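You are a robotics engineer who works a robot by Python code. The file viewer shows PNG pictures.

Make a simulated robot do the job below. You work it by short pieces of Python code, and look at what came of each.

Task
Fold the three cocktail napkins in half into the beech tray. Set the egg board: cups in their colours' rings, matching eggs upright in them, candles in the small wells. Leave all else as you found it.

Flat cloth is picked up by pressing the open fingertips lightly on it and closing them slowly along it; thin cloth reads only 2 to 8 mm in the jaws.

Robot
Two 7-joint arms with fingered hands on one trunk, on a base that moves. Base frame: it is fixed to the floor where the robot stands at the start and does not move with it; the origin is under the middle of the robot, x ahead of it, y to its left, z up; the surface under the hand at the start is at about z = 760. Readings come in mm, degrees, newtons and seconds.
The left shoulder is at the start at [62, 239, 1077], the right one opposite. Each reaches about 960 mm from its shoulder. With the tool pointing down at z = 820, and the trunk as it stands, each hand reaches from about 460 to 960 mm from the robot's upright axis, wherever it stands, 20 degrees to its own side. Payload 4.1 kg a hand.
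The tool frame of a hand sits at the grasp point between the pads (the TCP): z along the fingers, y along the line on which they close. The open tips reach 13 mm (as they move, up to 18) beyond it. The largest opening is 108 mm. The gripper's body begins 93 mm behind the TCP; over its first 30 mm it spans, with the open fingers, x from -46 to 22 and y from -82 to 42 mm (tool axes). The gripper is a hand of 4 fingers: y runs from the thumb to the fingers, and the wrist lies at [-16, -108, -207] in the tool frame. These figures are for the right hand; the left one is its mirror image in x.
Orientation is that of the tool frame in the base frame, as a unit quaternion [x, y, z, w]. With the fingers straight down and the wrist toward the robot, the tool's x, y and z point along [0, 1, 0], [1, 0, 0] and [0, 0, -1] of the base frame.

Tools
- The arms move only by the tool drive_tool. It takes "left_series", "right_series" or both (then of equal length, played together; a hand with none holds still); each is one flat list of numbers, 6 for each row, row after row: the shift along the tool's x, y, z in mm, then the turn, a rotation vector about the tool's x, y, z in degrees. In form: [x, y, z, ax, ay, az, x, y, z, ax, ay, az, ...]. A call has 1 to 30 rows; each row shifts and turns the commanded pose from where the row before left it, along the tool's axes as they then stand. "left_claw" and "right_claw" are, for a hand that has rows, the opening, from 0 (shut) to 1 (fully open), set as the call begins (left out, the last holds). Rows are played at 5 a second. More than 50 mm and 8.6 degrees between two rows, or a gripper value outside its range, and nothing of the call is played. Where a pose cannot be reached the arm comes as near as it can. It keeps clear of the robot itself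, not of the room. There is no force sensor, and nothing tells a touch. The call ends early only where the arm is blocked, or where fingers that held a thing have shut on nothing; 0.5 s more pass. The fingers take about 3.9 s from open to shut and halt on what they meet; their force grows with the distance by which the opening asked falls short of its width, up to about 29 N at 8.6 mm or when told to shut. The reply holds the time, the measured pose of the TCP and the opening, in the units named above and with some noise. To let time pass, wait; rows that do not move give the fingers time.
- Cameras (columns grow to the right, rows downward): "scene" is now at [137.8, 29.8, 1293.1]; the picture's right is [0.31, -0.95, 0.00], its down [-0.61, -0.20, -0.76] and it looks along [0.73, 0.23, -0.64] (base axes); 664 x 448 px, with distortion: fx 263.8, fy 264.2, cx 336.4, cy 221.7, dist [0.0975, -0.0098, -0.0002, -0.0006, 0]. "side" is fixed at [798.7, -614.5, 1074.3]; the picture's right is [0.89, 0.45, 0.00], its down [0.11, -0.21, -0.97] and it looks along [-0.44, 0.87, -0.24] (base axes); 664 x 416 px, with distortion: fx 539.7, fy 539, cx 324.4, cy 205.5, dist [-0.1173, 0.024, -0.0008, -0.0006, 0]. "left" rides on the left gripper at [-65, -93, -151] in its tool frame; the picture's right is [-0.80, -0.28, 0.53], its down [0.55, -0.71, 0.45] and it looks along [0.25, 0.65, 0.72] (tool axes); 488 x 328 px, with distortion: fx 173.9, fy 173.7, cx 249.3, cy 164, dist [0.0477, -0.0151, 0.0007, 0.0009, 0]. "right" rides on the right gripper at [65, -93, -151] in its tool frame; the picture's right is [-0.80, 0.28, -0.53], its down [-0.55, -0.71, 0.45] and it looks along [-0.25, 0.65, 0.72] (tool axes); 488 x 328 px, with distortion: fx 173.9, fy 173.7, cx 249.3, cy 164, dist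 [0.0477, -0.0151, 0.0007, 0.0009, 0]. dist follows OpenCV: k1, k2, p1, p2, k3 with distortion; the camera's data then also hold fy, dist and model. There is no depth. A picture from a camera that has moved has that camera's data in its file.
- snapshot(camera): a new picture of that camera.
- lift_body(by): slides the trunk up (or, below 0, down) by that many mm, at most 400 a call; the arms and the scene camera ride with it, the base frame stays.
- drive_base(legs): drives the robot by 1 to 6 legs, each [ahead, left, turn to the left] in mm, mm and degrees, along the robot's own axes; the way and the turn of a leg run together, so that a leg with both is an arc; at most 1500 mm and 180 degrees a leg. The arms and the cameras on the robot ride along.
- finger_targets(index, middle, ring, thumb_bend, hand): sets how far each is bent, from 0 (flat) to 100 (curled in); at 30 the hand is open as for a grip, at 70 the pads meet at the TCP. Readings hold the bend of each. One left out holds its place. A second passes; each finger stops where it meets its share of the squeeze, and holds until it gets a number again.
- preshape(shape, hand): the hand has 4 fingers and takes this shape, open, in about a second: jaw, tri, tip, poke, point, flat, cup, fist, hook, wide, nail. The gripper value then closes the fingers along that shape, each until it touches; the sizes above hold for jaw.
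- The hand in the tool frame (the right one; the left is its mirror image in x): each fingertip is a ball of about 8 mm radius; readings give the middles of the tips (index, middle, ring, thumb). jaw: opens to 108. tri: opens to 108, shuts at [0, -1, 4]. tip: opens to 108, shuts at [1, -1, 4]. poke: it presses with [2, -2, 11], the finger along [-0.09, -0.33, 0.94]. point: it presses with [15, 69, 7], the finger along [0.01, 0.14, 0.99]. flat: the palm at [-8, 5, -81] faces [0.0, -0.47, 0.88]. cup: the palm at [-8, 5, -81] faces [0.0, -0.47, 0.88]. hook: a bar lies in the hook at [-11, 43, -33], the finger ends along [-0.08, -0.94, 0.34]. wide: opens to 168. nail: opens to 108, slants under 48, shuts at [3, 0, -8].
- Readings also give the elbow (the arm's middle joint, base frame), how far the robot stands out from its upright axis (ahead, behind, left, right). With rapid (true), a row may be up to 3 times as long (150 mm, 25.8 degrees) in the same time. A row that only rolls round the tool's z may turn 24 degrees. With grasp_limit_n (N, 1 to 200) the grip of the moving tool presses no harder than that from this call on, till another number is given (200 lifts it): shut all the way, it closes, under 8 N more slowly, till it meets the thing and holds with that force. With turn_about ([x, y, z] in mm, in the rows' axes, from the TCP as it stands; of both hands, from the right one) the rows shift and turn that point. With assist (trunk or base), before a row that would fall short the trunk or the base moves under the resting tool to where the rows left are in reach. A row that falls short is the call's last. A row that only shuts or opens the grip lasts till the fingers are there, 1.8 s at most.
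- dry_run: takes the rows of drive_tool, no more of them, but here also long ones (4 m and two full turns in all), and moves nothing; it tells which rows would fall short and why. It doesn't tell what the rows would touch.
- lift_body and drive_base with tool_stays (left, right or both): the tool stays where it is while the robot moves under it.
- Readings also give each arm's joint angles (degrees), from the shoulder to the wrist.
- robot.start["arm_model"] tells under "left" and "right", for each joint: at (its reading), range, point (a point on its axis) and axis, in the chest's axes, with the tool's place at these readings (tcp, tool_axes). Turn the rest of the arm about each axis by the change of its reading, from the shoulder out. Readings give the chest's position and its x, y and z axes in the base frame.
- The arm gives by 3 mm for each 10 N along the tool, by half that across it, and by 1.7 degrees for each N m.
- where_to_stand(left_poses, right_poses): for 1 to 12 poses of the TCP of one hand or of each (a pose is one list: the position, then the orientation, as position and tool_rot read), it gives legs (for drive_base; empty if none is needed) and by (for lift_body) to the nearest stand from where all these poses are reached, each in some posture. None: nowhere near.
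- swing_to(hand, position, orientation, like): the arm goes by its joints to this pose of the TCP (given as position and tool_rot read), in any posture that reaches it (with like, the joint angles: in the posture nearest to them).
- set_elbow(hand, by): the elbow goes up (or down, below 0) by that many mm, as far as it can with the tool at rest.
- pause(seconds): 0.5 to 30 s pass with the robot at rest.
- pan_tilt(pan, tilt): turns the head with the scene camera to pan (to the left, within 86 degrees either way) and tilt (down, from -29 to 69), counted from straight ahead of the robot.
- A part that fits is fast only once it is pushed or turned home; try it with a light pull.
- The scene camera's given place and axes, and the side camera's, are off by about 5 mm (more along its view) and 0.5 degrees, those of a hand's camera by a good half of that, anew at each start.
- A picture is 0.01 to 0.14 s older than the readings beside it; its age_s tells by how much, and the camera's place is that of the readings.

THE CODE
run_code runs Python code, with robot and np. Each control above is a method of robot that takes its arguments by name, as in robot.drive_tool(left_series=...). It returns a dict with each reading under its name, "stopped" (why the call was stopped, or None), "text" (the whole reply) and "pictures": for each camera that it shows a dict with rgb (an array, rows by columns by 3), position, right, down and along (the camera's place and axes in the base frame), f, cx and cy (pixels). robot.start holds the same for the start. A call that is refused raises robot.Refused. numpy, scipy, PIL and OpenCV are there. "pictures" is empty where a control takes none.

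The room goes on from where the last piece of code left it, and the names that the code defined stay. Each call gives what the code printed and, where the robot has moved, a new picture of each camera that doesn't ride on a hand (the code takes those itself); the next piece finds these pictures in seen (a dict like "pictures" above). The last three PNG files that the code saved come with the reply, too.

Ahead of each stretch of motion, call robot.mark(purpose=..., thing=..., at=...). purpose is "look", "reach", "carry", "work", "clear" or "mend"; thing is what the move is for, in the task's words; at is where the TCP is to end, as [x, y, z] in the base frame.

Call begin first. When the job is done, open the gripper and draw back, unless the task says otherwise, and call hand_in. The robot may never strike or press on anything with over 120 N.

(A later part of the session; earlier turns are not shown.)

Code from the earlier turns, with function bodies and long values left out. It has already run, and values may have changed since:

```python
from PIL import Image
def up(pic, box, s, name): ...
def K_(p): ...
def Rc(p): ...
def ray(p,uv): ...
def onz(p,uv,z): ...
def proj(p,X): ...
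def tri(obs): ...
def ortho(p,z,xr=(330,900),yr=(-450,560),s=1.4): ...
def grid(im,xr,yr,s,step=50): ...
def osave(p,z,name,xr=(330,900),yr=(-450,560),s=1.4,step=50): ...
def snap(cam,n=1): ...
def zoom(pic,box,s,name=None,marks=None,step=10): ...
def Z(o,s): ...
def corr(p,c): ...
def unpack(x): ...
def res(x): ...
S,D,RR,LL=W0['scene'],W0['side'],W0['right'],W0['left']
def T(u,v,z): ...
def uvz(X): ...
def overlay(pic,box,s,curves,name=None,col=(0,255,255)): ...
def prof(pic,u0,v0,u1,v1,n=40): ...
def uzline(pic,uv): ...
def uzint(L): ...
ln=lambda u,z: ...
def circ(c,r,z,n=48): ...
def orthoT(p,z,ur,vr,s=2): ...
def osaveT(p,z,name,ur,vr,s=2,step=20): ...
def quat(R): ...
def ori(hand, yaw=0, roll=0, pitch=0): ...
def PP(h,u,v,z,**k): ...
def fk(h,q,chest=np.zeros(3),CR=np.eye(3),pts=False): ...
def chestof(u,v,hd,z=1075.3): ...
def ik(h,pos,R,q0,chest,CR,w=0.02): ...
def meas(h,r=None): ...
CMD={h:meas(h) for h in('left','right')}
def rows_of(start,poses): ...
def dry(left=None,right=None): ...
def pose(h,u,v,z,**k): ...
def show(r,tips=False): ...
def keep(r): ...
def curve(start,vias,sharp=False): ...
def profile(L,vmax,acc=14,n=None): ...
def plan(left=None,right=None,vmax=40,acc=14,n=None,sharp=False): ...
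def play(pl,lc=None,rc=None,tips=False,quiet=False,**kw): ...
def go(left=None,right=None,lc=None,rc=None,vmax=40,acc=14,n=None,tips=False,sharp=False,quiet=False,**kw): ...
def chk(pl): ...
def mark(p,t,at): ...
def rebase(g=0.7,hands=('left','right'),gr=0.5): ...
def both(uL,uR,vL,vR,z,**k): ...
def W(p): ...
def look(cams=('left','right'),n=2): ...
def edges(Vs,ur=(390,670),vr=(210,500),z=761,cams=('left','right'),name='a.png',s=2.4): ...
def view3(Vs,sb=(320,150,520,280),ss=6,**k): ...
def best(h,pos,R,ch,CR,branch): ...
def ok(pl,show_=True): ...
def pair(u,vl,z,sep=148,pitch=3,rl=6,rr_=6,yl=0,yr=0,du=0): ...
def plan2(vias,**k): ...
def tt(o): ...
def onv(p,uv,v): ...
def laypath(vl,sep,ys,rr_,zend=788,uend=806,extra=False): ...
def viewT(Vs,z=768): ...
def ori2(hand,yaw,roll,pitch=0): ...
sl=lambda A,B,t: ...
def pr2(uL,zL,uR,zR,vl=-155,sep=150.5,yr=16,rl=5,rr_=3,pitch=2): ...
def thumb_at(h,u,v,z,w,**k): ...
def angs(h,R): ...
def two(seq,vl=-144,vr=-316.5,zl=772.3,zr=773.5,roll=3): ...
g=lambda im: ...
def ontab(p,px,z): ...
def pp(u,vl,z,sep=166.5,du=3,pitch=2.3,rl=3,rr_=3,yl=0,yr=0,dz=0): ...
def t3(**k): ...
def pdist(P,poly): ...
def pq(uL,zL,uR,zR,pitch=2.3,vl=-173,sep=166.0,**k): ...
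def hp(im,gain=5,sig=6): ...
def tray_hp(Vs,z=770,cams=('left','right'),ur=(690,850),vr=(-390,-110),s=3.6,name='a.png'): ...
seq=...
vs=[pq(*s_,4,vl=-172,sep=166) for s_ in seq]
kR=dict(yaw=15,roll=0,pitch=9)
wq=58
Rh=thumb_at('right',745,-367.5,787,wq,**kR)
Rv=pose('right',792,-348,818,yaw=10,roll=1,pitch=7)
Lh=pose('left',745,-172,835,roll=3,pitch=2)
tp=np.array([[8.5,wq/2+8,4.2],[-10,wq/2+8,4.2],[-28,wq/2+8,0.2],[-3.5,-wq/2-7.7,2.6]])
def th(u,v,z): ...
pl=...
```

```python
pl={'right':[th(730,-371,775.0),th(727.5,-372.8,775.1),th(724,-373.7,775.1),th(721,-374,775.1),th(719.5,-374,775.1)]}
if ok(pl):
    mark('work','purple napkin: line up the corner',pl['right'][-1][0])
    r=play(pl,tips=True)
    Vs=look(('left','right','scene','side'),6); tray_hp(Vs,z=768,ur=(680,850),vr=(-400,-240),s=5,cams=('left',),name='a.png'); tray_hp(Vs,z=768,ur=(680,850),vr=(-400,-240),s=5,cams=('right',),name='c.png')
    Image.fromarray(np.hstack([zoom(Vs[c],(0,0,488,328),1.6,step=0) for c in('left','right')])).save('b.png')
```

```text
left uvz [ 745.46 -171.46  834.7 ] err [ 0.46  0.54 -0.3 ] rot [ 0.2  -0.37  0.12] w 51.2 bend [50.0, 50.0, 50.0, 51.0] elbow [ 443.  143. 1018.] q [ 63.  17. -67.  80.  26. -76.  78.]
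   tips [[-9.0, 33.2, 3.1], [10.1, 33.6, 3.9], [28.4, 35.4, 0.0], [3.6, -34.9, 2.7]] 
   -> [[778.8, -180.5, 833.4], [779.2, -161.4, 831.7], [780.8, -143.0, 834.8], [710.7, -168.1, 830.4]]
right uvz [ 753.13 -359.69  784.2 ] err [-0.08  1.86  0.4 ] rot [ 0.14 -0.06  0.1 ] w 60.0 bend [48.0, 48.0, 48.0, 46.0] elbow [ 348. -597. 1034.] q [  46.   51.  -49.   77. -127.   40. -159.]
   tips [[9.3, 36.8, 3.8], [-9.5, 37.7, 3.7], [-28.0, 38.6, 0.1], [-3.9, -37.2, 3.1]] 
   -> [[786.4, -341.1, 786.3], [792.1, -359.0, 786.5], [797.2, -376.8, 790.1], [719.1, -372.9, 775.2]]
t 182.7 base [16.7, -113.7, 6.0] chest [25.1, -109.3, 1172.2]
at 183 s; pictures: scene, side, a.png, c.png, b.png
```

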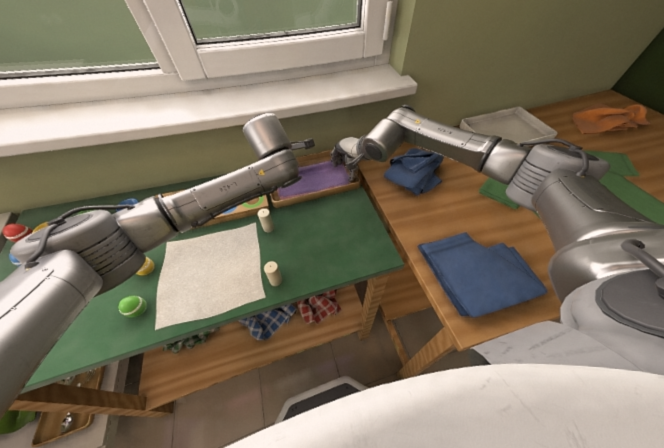

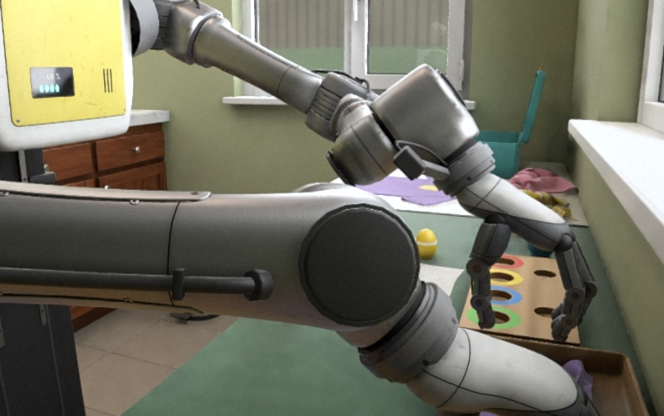

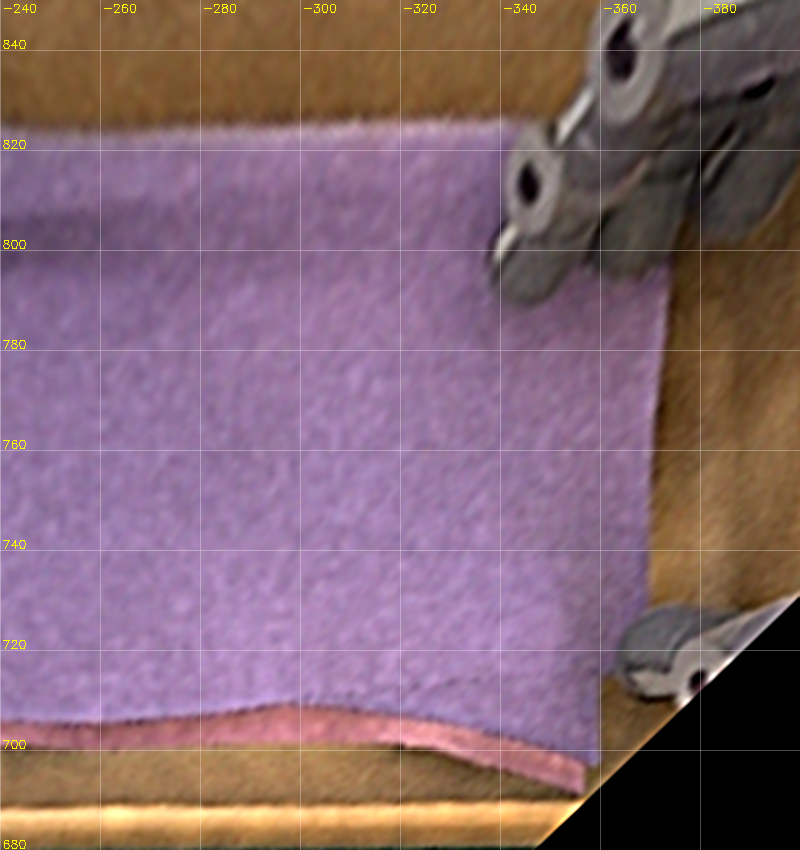

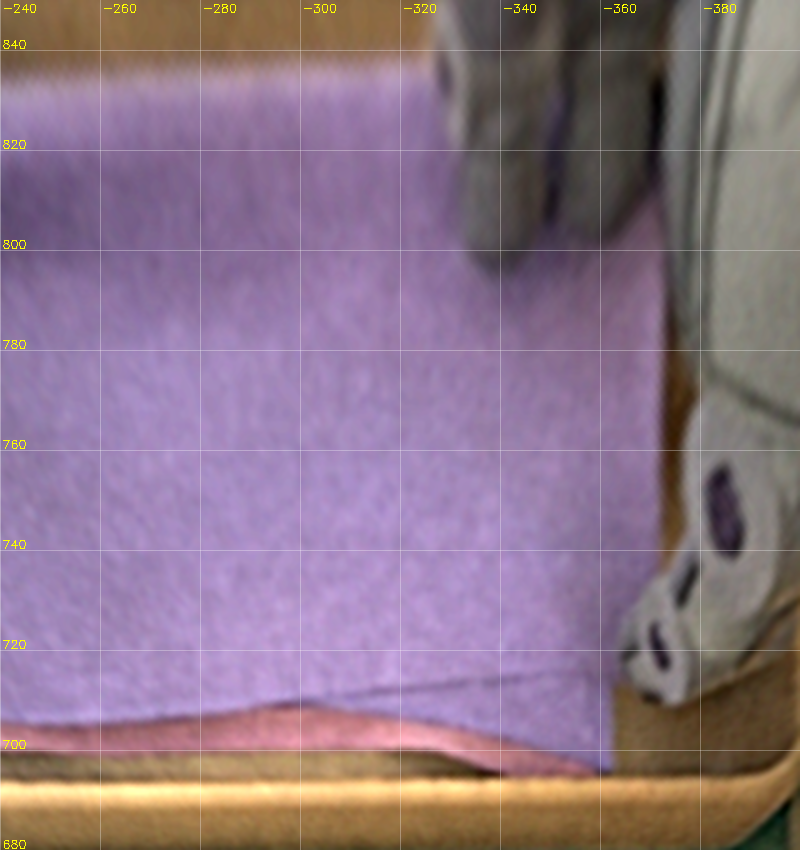

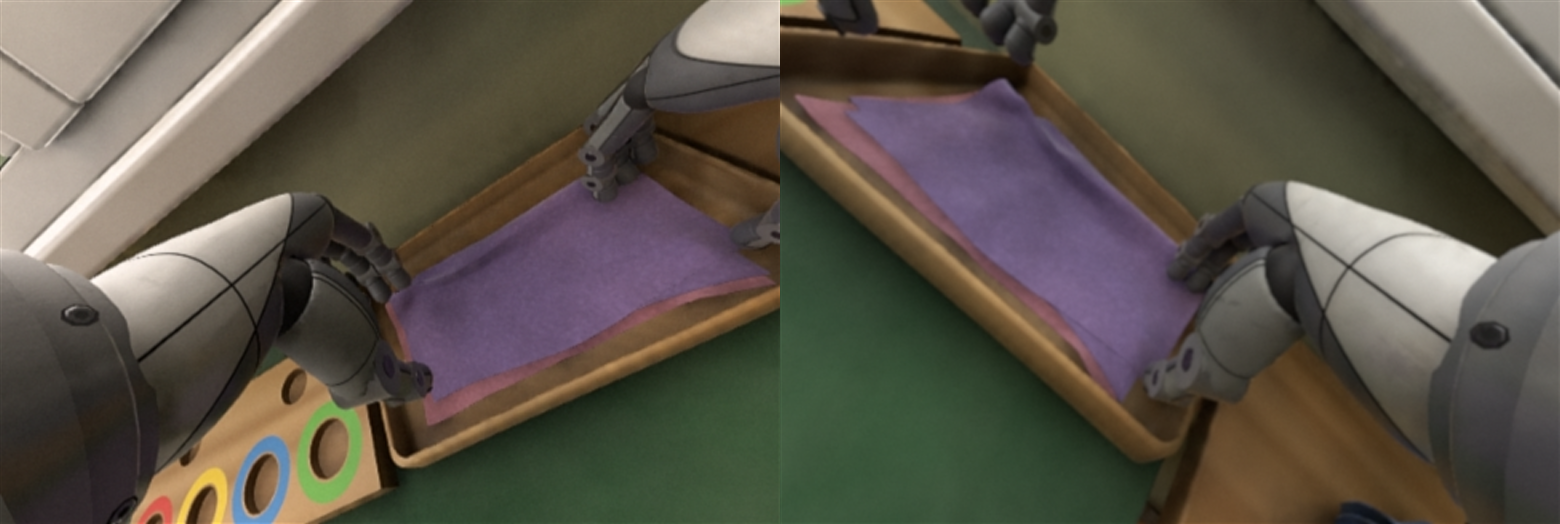

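```python
pl={'right':[th(718,-373.6,775.0),th(714.5,-372.3,775.0),th(711,-370.8,775.0),th(708.5,-369.8,775.0),th(708,-369.6,775.0)]}
if ok(pl):
    mark('work','purple napkin: line up the corner',pl['right'][-1][0])
    r=play(pl,tips=True)
    Vs=look(('left','right','scene','side'),6); tray_hp(Vs,z=768,ur=(680,850),vr=(-400,-110),s=3.4,name='a.png')
    Image.fromarray(np.hstack([zoom(Vs[c],(0,0,488,328),1.6,step=0) for c in('left','right')])).save('b.png')
```

```text
left uvz [ 745.45 -171.56  834.8 ] err [ 0.45  0.44 -0.2 ] rot [ 0.2  -0.37  0.12] w 51.2 bend [50.0, 50.0, 50.0, 51.0] elbow [ 443.  143. 1018.] q [ 63.  17. -67.  80.  26. -76.  78.]
   tips [[-9.0, 33.2, 3.1], [10.1, 33.6, 3.9], [28.4, 35.4, 0.0], [3.6, -34.9, 2.7]] 
   -> [[778.8, -180.6, 833.5], [779.2, -161.5, 831.8], [780.8, -143.1, 834.9], [710.7, -168.2, 830.5]]
right uvz [ 742.28 -355.74  784.2 ] err [0.57 1.42 0.5 ] rot [ 0.15 -0.22  0.1 ] w 60.4 bend [48.0, 48.0, 48.0, 47.0] elbow [ 343. -601. 1033.] q [  46.   52.  -49.   80. -129.   41. -156.]
   tips [[9.3, 36.8, 3.8], [-9.5, 37.7, 3.7], [-28.0, 38.6, 0.1], [-3.9, -39.1, 2.8]] 
   -> [[775.5, -337.1, 786.4], [781.3, -355.1, 786.6], [786.4, -372.9, 790.3], [706.5, -369.4, 775.1]]
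t 184.0 base [16.7, -113.7, 6.0] chest [25.1, -109.3, 1172.2]
at 184 s; pictures: scene, side, a.png, b.png
```

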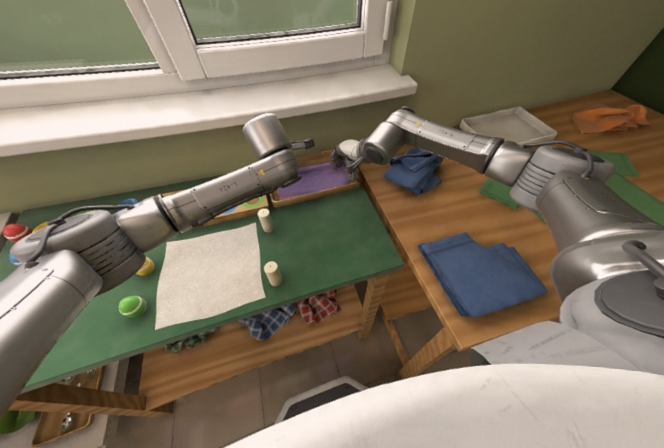

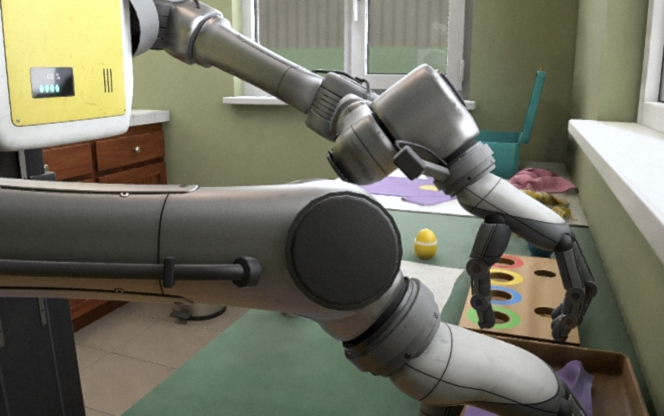

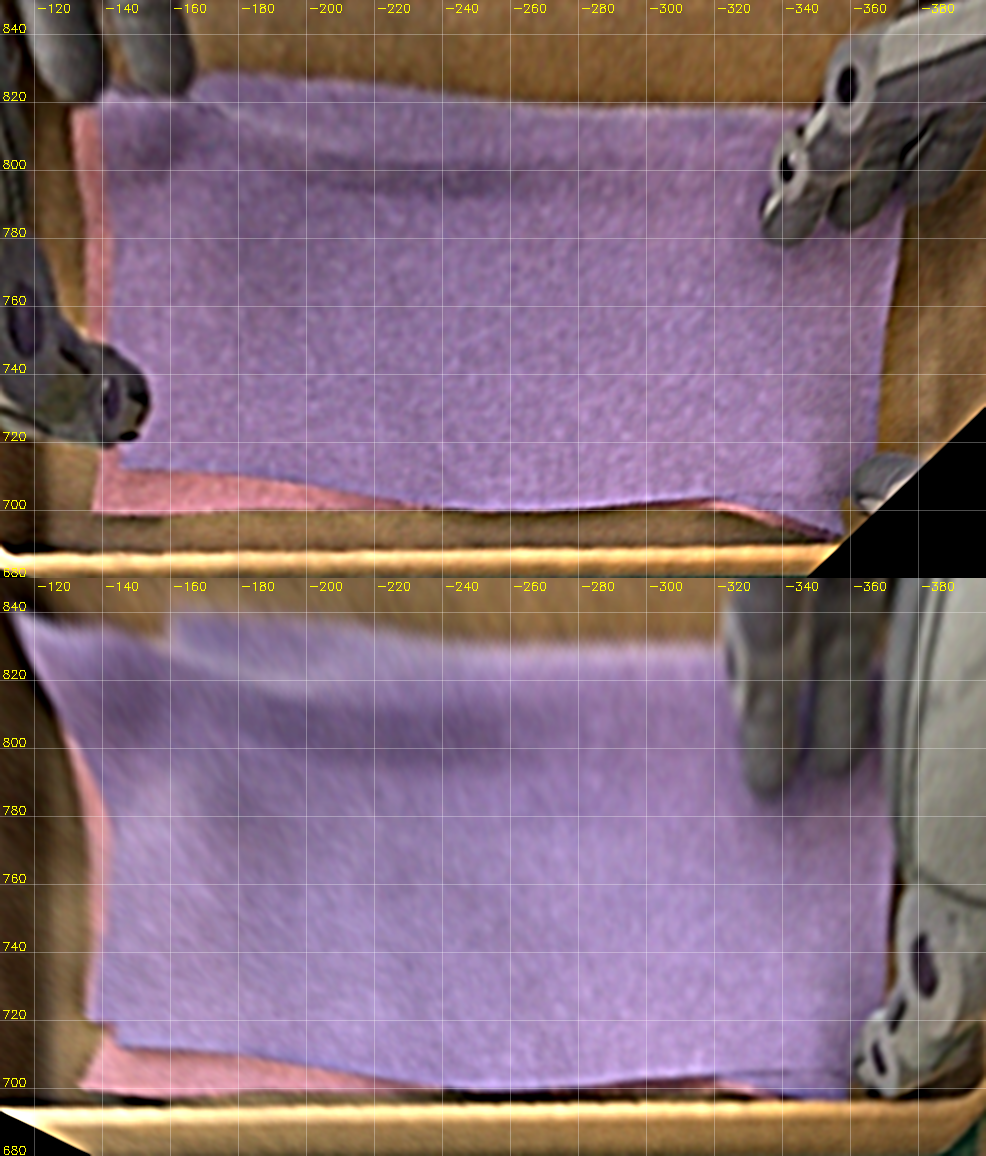

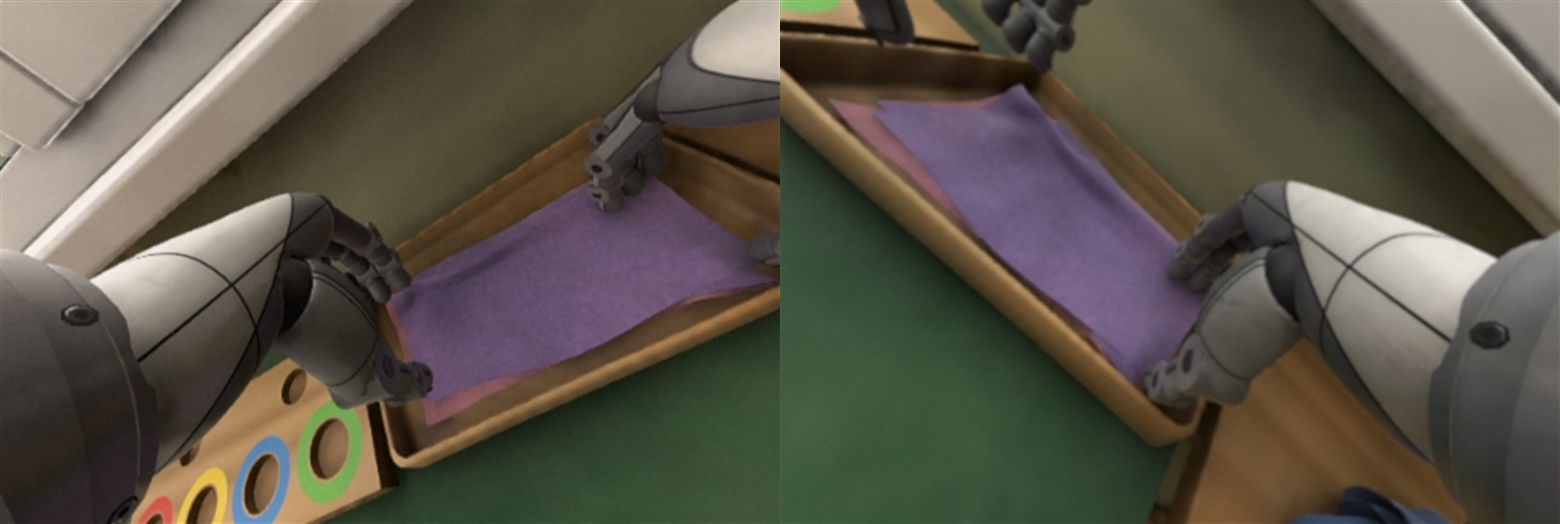

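```python
C={c:W(Vs[c]) for c in Vs}
Image.fromarray(g(zoom(Vs['side'],(530,330,650,416),9))).save('c.png')
Image.fromarray(g(np.hstack([zoom(Vs['left'],(230,140,330,220),8),zoom(Vs['right'],(100,35,220,115),8)]))).save('b.png')
Image.fromarray(g(zoom(Vs['scene'],(262,145,365,210),12))).save('a.png')
print(t3(right=(149.5,53),side=(578,361)))
```

```text
(array([ 805.1, -144.6,  788.6]), [[-0.0, 0.2], [0.1, -0.2]])
at 184 s; pictures: c.png, b.png, a.png
```

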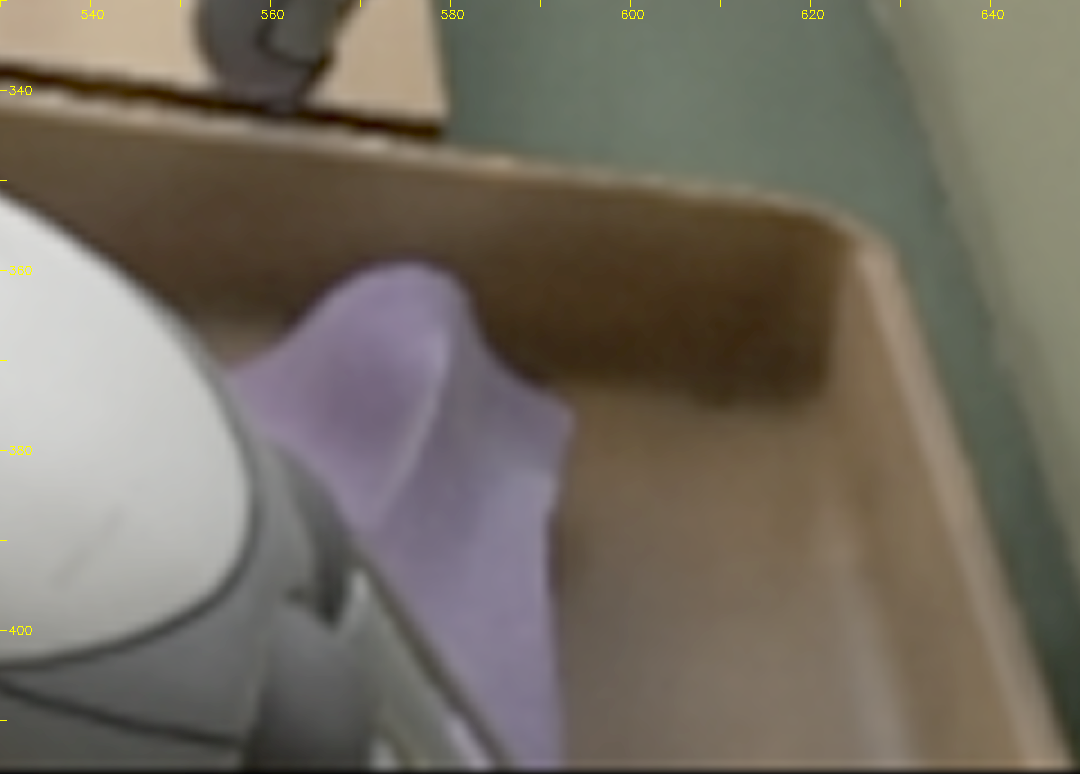

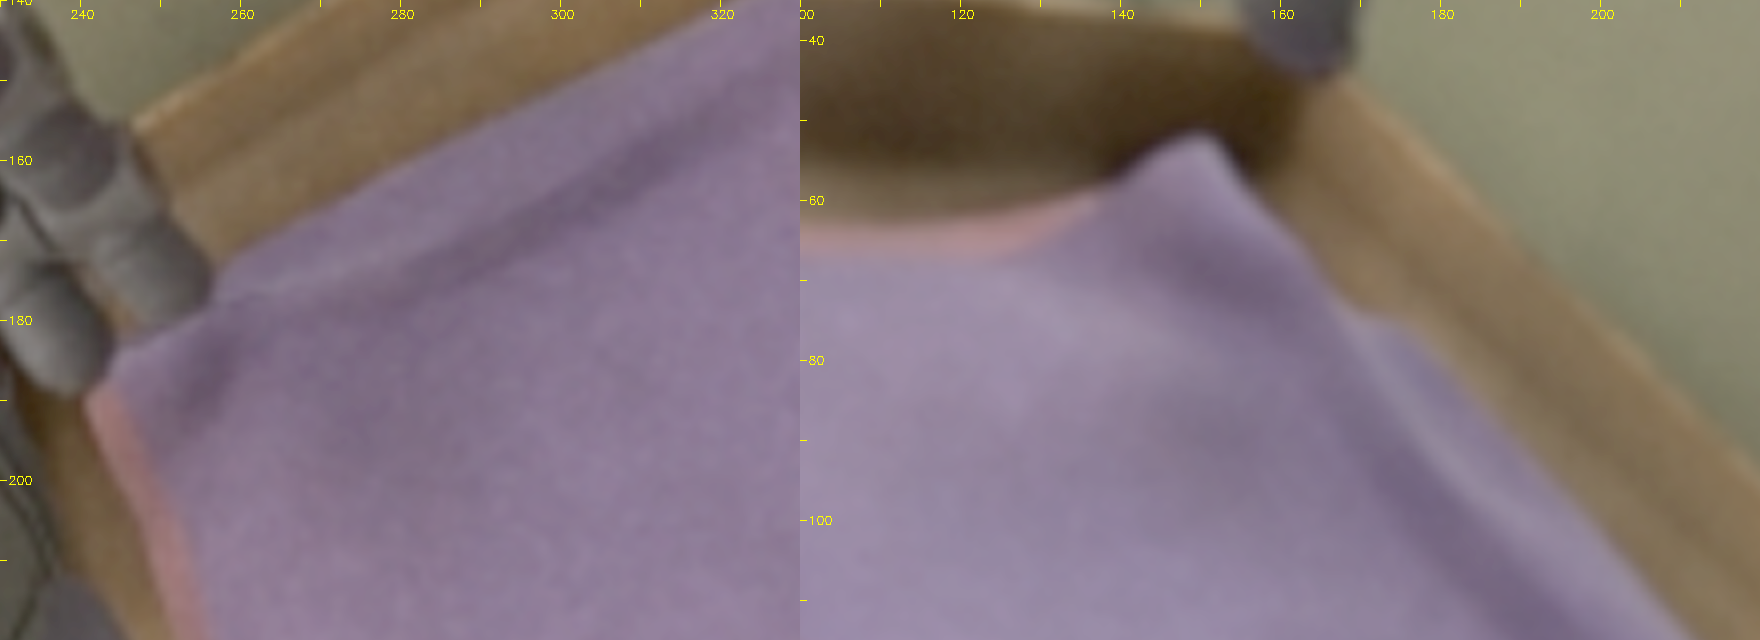

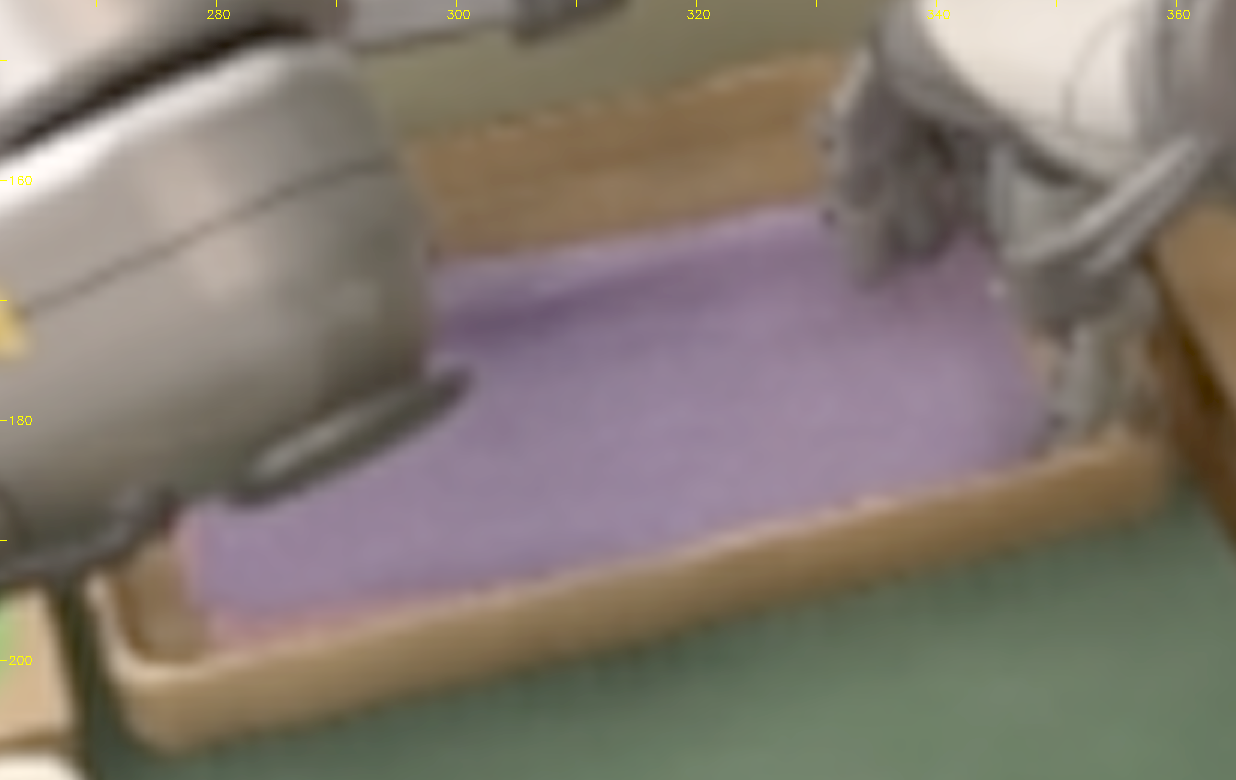

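```python
def mid_at(u,v,z,w=51,**k):
    R=ori('left',**k); return (T(u,v,z)-R@np.array([9.7,w/2+8.3,4.2]),R)
kL=dict(roll=7,pitch=-3)
Ls=[mid_at(786,-153,808,roll=5.5,pitch=-1),mid_at(796,-151,788,**kL),mid_at(810,-150.5,781,**kL),mid_at(821,-149.5,780.5,**kL),mid_at(823,-150,790,**kL),mid_at(812,-154,815,roll=6,pitch=-1),pose('left',765,-165,835,roll=4,pitch=1)]
Rs=[th(708.5,-369.3,788),thumb_at('right',708,-362,806,wq,yaw=12,roll=1,pitch=7),pose('right',735,-345,833,yaw=4,roll=3,pitch=3)]
pl=plan(Ls,Rs,vmax=12,acc=5); print(len(pl['left']))
for h in pl: print(h,[uvz(p[0]).round(0).tolist() for p in pl[h]])
if ok(pl):
    mark('work','purple napkin: smooth the fold',Ls[3][0])
    r=play(pl,tips=True)
    Vs=look(('left','right','scene','side'),5); tray_hp(Vs,z=771,ur=(680,850),vr=(-400,-110),s=3.4,name='a.png')
    Image.fromarray(np.hstack([zoom(Vs[c],(0,0,488,328),1.6,step=0) for c in('left','right')])).save('b.png')
    Image.fromarray(np.hstack([osaveT(S,761,None,(390,680),(-110,250),2.1,20),osaveT(D,761,None,(390,680),(-110,250),2.1,20)])).save('c.png')
```

```text
13
left [[746.0, -170.0, 832.0], [748.0, -166.0, 825.0], [752.0, -162.0, 815.0], [756.0, -161.0, 804.0], [763.0, -160.0, 794.0], [773.0, -160.0, 789.0], [785.0, -159.0, 788.0], [789.0, -159.0, 796.0], [787.0, -161.0, 808.0], [780.0, -163.0, 818.0], [773.0, -164.0, 827.0], [768.0, -165.0, 833.0], [765.0, -165.0, 835.0]]
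right [[742.0, -357.0, 786.0], [742.0, -357.0, 792.0], [742.0, -357.0, 799.0], [742.0, -354.0, 806.0], [743.0, -352.0, 811.0], [743.0, -351.0, 815.0], [742.0, -349.0, 819.0], [741.0, -348.0, 823.0], [740.0, -347.0, 827.0], [739.0, -346.0, 830.0], [737.0, -345.0, 832.0], [736.0, -345.0, 833.0], [735.0, -345.0, 833.0]]
left uvz [ 765.85 -164.96  834.6 ] err [ 0.85  0.04 -0.4 ] rot [ 0.05 -0.09  0.05] w 51.2 bend [50.0, 50.0, 50.0, 51.0] elbow [ 446.  140. 1024.] q [ 64.  16. -66.  76.  29. -72.  75.]
   tips [[-9.0, 33.2, 3.1], [10.1, 33.6, 3.9], [28.4, 35.4, 0.0], [3.6, -34.9, 2.7]] 
   -> [[799.1, -174.1, 832.8], [799.5, -155.1, 830.7], [801.2, -136.5, 833.3], [731.0, -161.6, 831.0]]
right uvz [ 735.11 -343.62  832.8 ] err [ 0.11  1.38 -0.2 ] rot [ 0.07 -0.12  0.07] w 60.4 bend [48.0, 48.0, 48.0, 47.0] elbow [ 361. -595. 1058.] q [  51.   52.  -47.   85. -131.   57. -142.]
   tips [[9.3, 36.8, 3.8], [-9.5, 37.7, 3.7], [-28.0, 38.6, 0.1], [-4.2, -37.9, 3.6]] 
   -> [[771.3, -331.6, 831.5], [773.5, -350.3, 830.7], [775.6, -368.9, 833.3], [697.8, -350.2, 826.9]]
t 187.0 base [16.7, -113.7, 6.0] chest [25.6, -109.3, 1172.5]
at 187 s; pictures: scene, side, a.png, b.png, c.png
```

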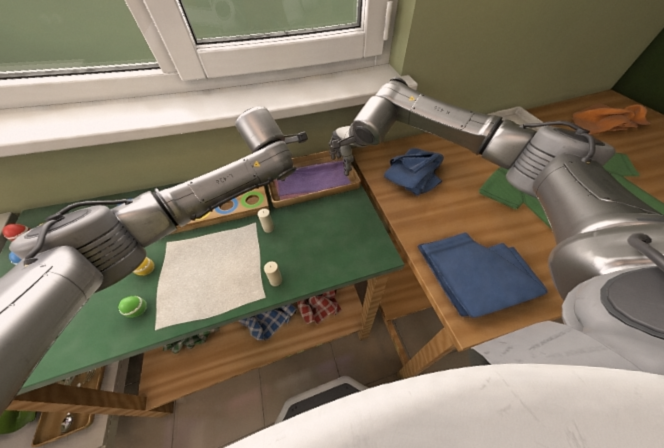

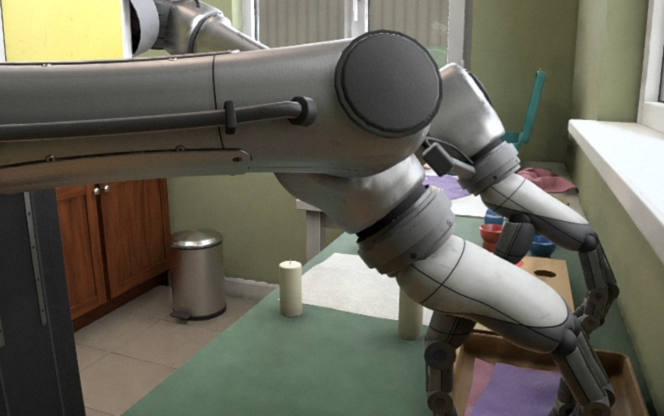

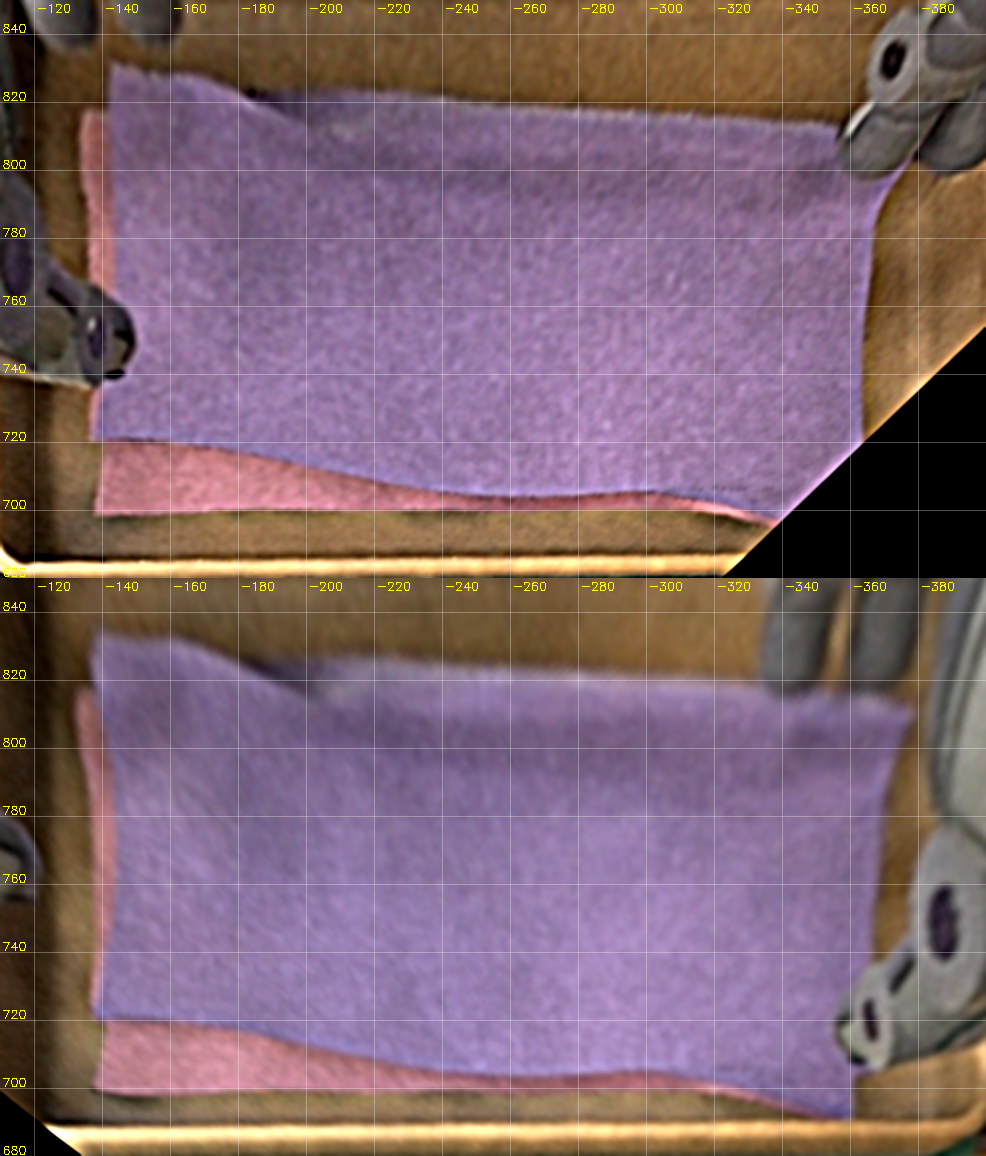

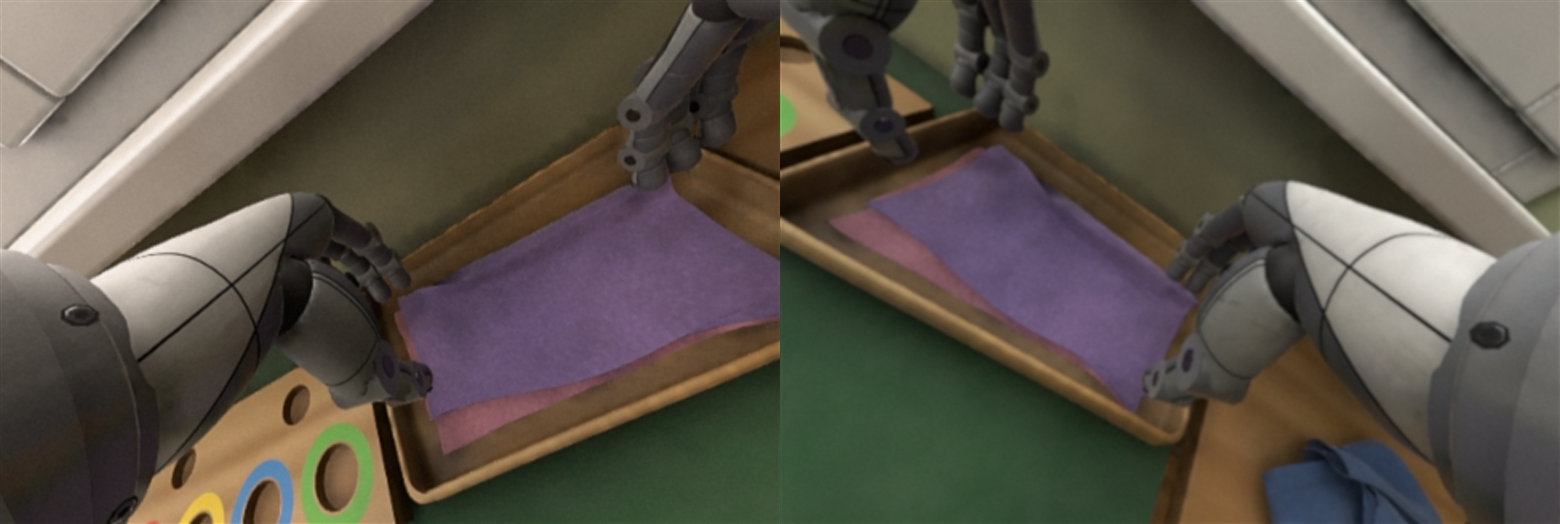

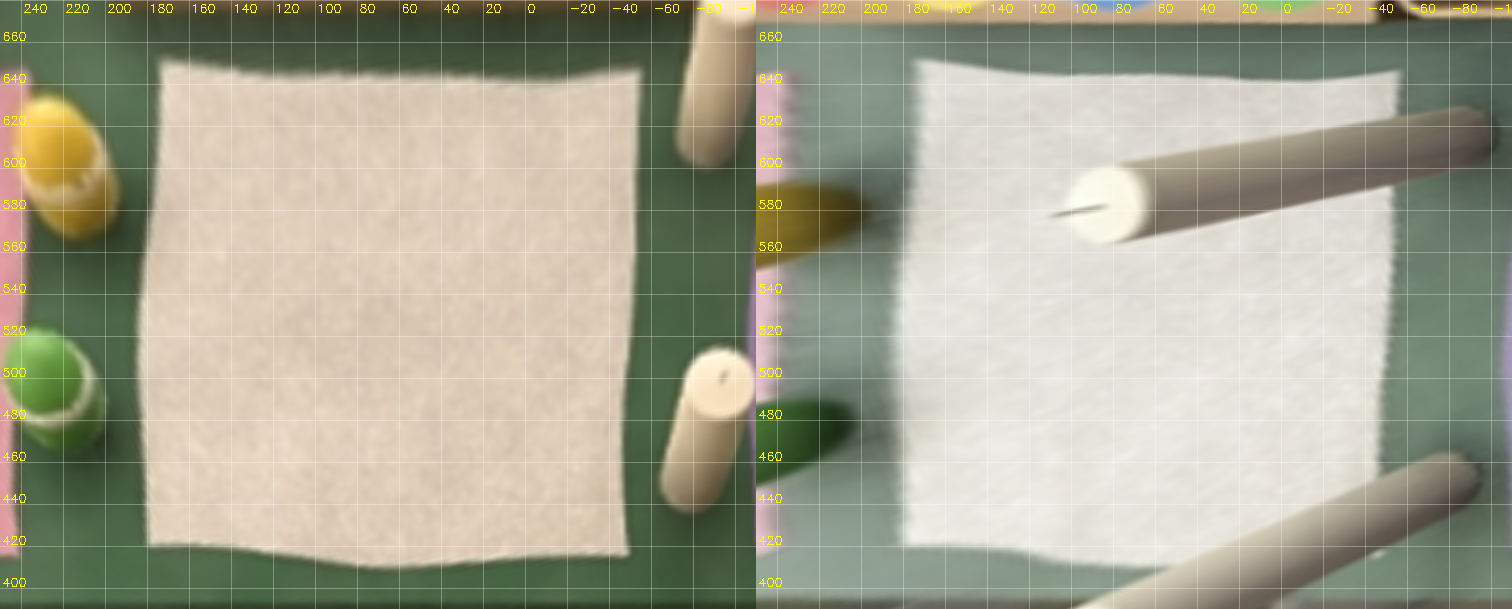

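```python
vias=[(pose('left',735,-150,866,roll=4,pitch=2),pose('right',712,-326,862,roll=3,pitch=3,yaw=2)),
      (pose('left',665,-70,884,roll=3,pitch=3),pose('right',652,-243,882,roll=3,pitch=3)),
      (pose('left',590,45,880,roll=3,pitch=3),pose('right',580,-126,880,roll=3,pitch=3)),
      (pose('left',548,122,845,roll=3,pitch=3),pose('right',541,-46,850,roll=3,pitch=3)),
      (pose('left',541.5,141,806,roll=3,pitch=3.3),pose('right',537.5,-26,808,roll=3,pitch=3.3)),
      (pose('left',541.5,143,783,roll=3,pitch=3.3),pose('right',537.5,-24,783,roll=3,pitch=3.3))]
pl=plan2(vias,vmax=36,acc=10); print(len(pl['left']))
for h in pl: print(h,[uvz(p[0]).round(0).tolist() for p in pl[h]])
print(ok(pl))
```

```text
16
left [[761.0, -164.0, 840.0], [751.0, -159.0, 853.0], [732.0, -148.0, 867.0], [707.0, -124.0, 877.0], [685.0, -97.0, 882.0], [664.0, -68.0, 884.0], [643.0, -40.0, 884.0], [624.0, -10.0, 883.0], [605.0, 20.0, 882.0], [587.0, 51.0, 879.0], [569.0, 81.0, 871.0], [554.0, 109.0, 856.0], [544.0, 132.0, 831.0], [542.0, 141.0, 807.0], [541.0, 143.0, 790.0], [541.0, 143.0, 783.0]]
right [[732.0, -343.0, 838.0], [723.0, -336.0, 851.0], [707.0, -321.0, 865.0], [686.0, -294.0, 875.0], [667.0, -265.0, 880.0], [647.0, -236.0, 882.0], [628.0, -206.0, 882.0], [609.0, -176.0, 881.0], [591.0, -146.0, 881.0], [574.0, -115.0, 879.0], [558.0, -85.0, 871.0], [544.0, -56.0, 857.0], [539.0, -33.0, 832.0], [538.0, -26.0, 806.0], [538.0, -24.0, 790.0], [538.0, -24.0, 783.0]]
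True
at 187 s; pictures: scene, side
```

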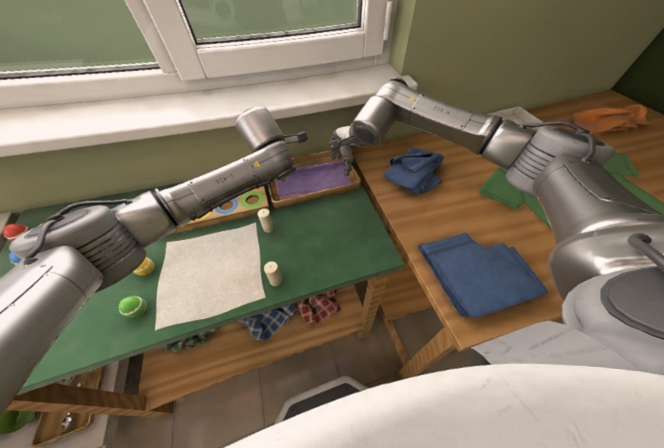

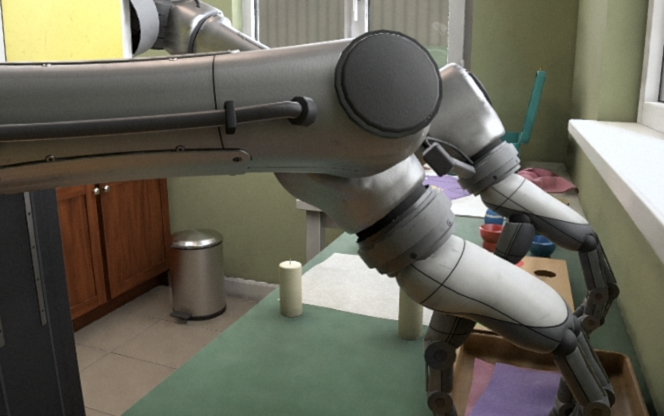

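```python
lift=[pp(552,143,810,sep=166,du=-3),pp(556,138,850,sep=166,du=-3),pp(566,125,895,sep=166,du=-3),pp(585,95,940,sep=166,du=-3),pp(605,50,965,sep=166,du=-3),pp(625,-30,970,sep=166,du=-3),pp(635,-120,968,sep=166,du=-3),pp(640,-170,945,sep=166,du=0),pp(642,-173,890,sep=166,du=0)]
tst={'left':pl['left'][1::2]+[v[0] for v in lift],'right':pl['right'][1::2]+[v[1] for v in lift]}
good=ok(tst); print(good)
if good:
    mark('reach','white napkin',vias[-1][1][0])
    r=play(pl,lc=0.385,rc=0.385,tips=True)
    Vs=look(('left','right','scene','side'),3); view3(Vs,sb=(280,190,480,350),ss=6,ur=(390,680),vr=(-100,230))
```

```text
True
left uvz [542.45 142.38 781.7 ] err [ 0.95 -0.62 -1.3 ] rot [-0.23  0.38 -0.18] w 41.6 bend [55.0, 54.0, 55.0, 54.0] elbow [ 227.  447. 1009.] q [ 26.  63. -60. 129.  12. -67.  80.]
   tips [[-8.9, 28.2, 3.9], [10.2, 29.3, 3.6], [27.7, 28.1, 0.2], [1.9, -28.3, 2.6]] 
   -> [[570.8, 133.3, 779.7], [571.9, 152.4, 779.0], [570.6, 170.0, 781.4], [514.3, 144.1, 777.6]]
right uvz [537.61 -23.32 781.4 ] err [ 0.11  0.68 -1.6 ] rot [-0.08  0.22  0.18] w 40.8 bend [55.0, 55.0, 54.0, 55.0] elbow [ 451. -380. 1036.] q [  66.   20.  -75.  103. -153.   90.  -86.]
   tips [[8.9, 28.6, 4.1], [-10.0, 28.9, 3.4], [-27.8, 28.6, 0.2], [-2.8, -29.4, 3.3]] 
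   -> [[566.4, -14.2, 779.3], [566.7, -33.1, 779.1], [566.3, -51.1, 781.3], [508.4, -26.0, 776.4]]
t 191.2 base [16.7, -113.7, 6.0] chest [23.8, -106.3, 1171.8]
at 191 s; pictures: scene, side, a.png, b.png, c.png
```

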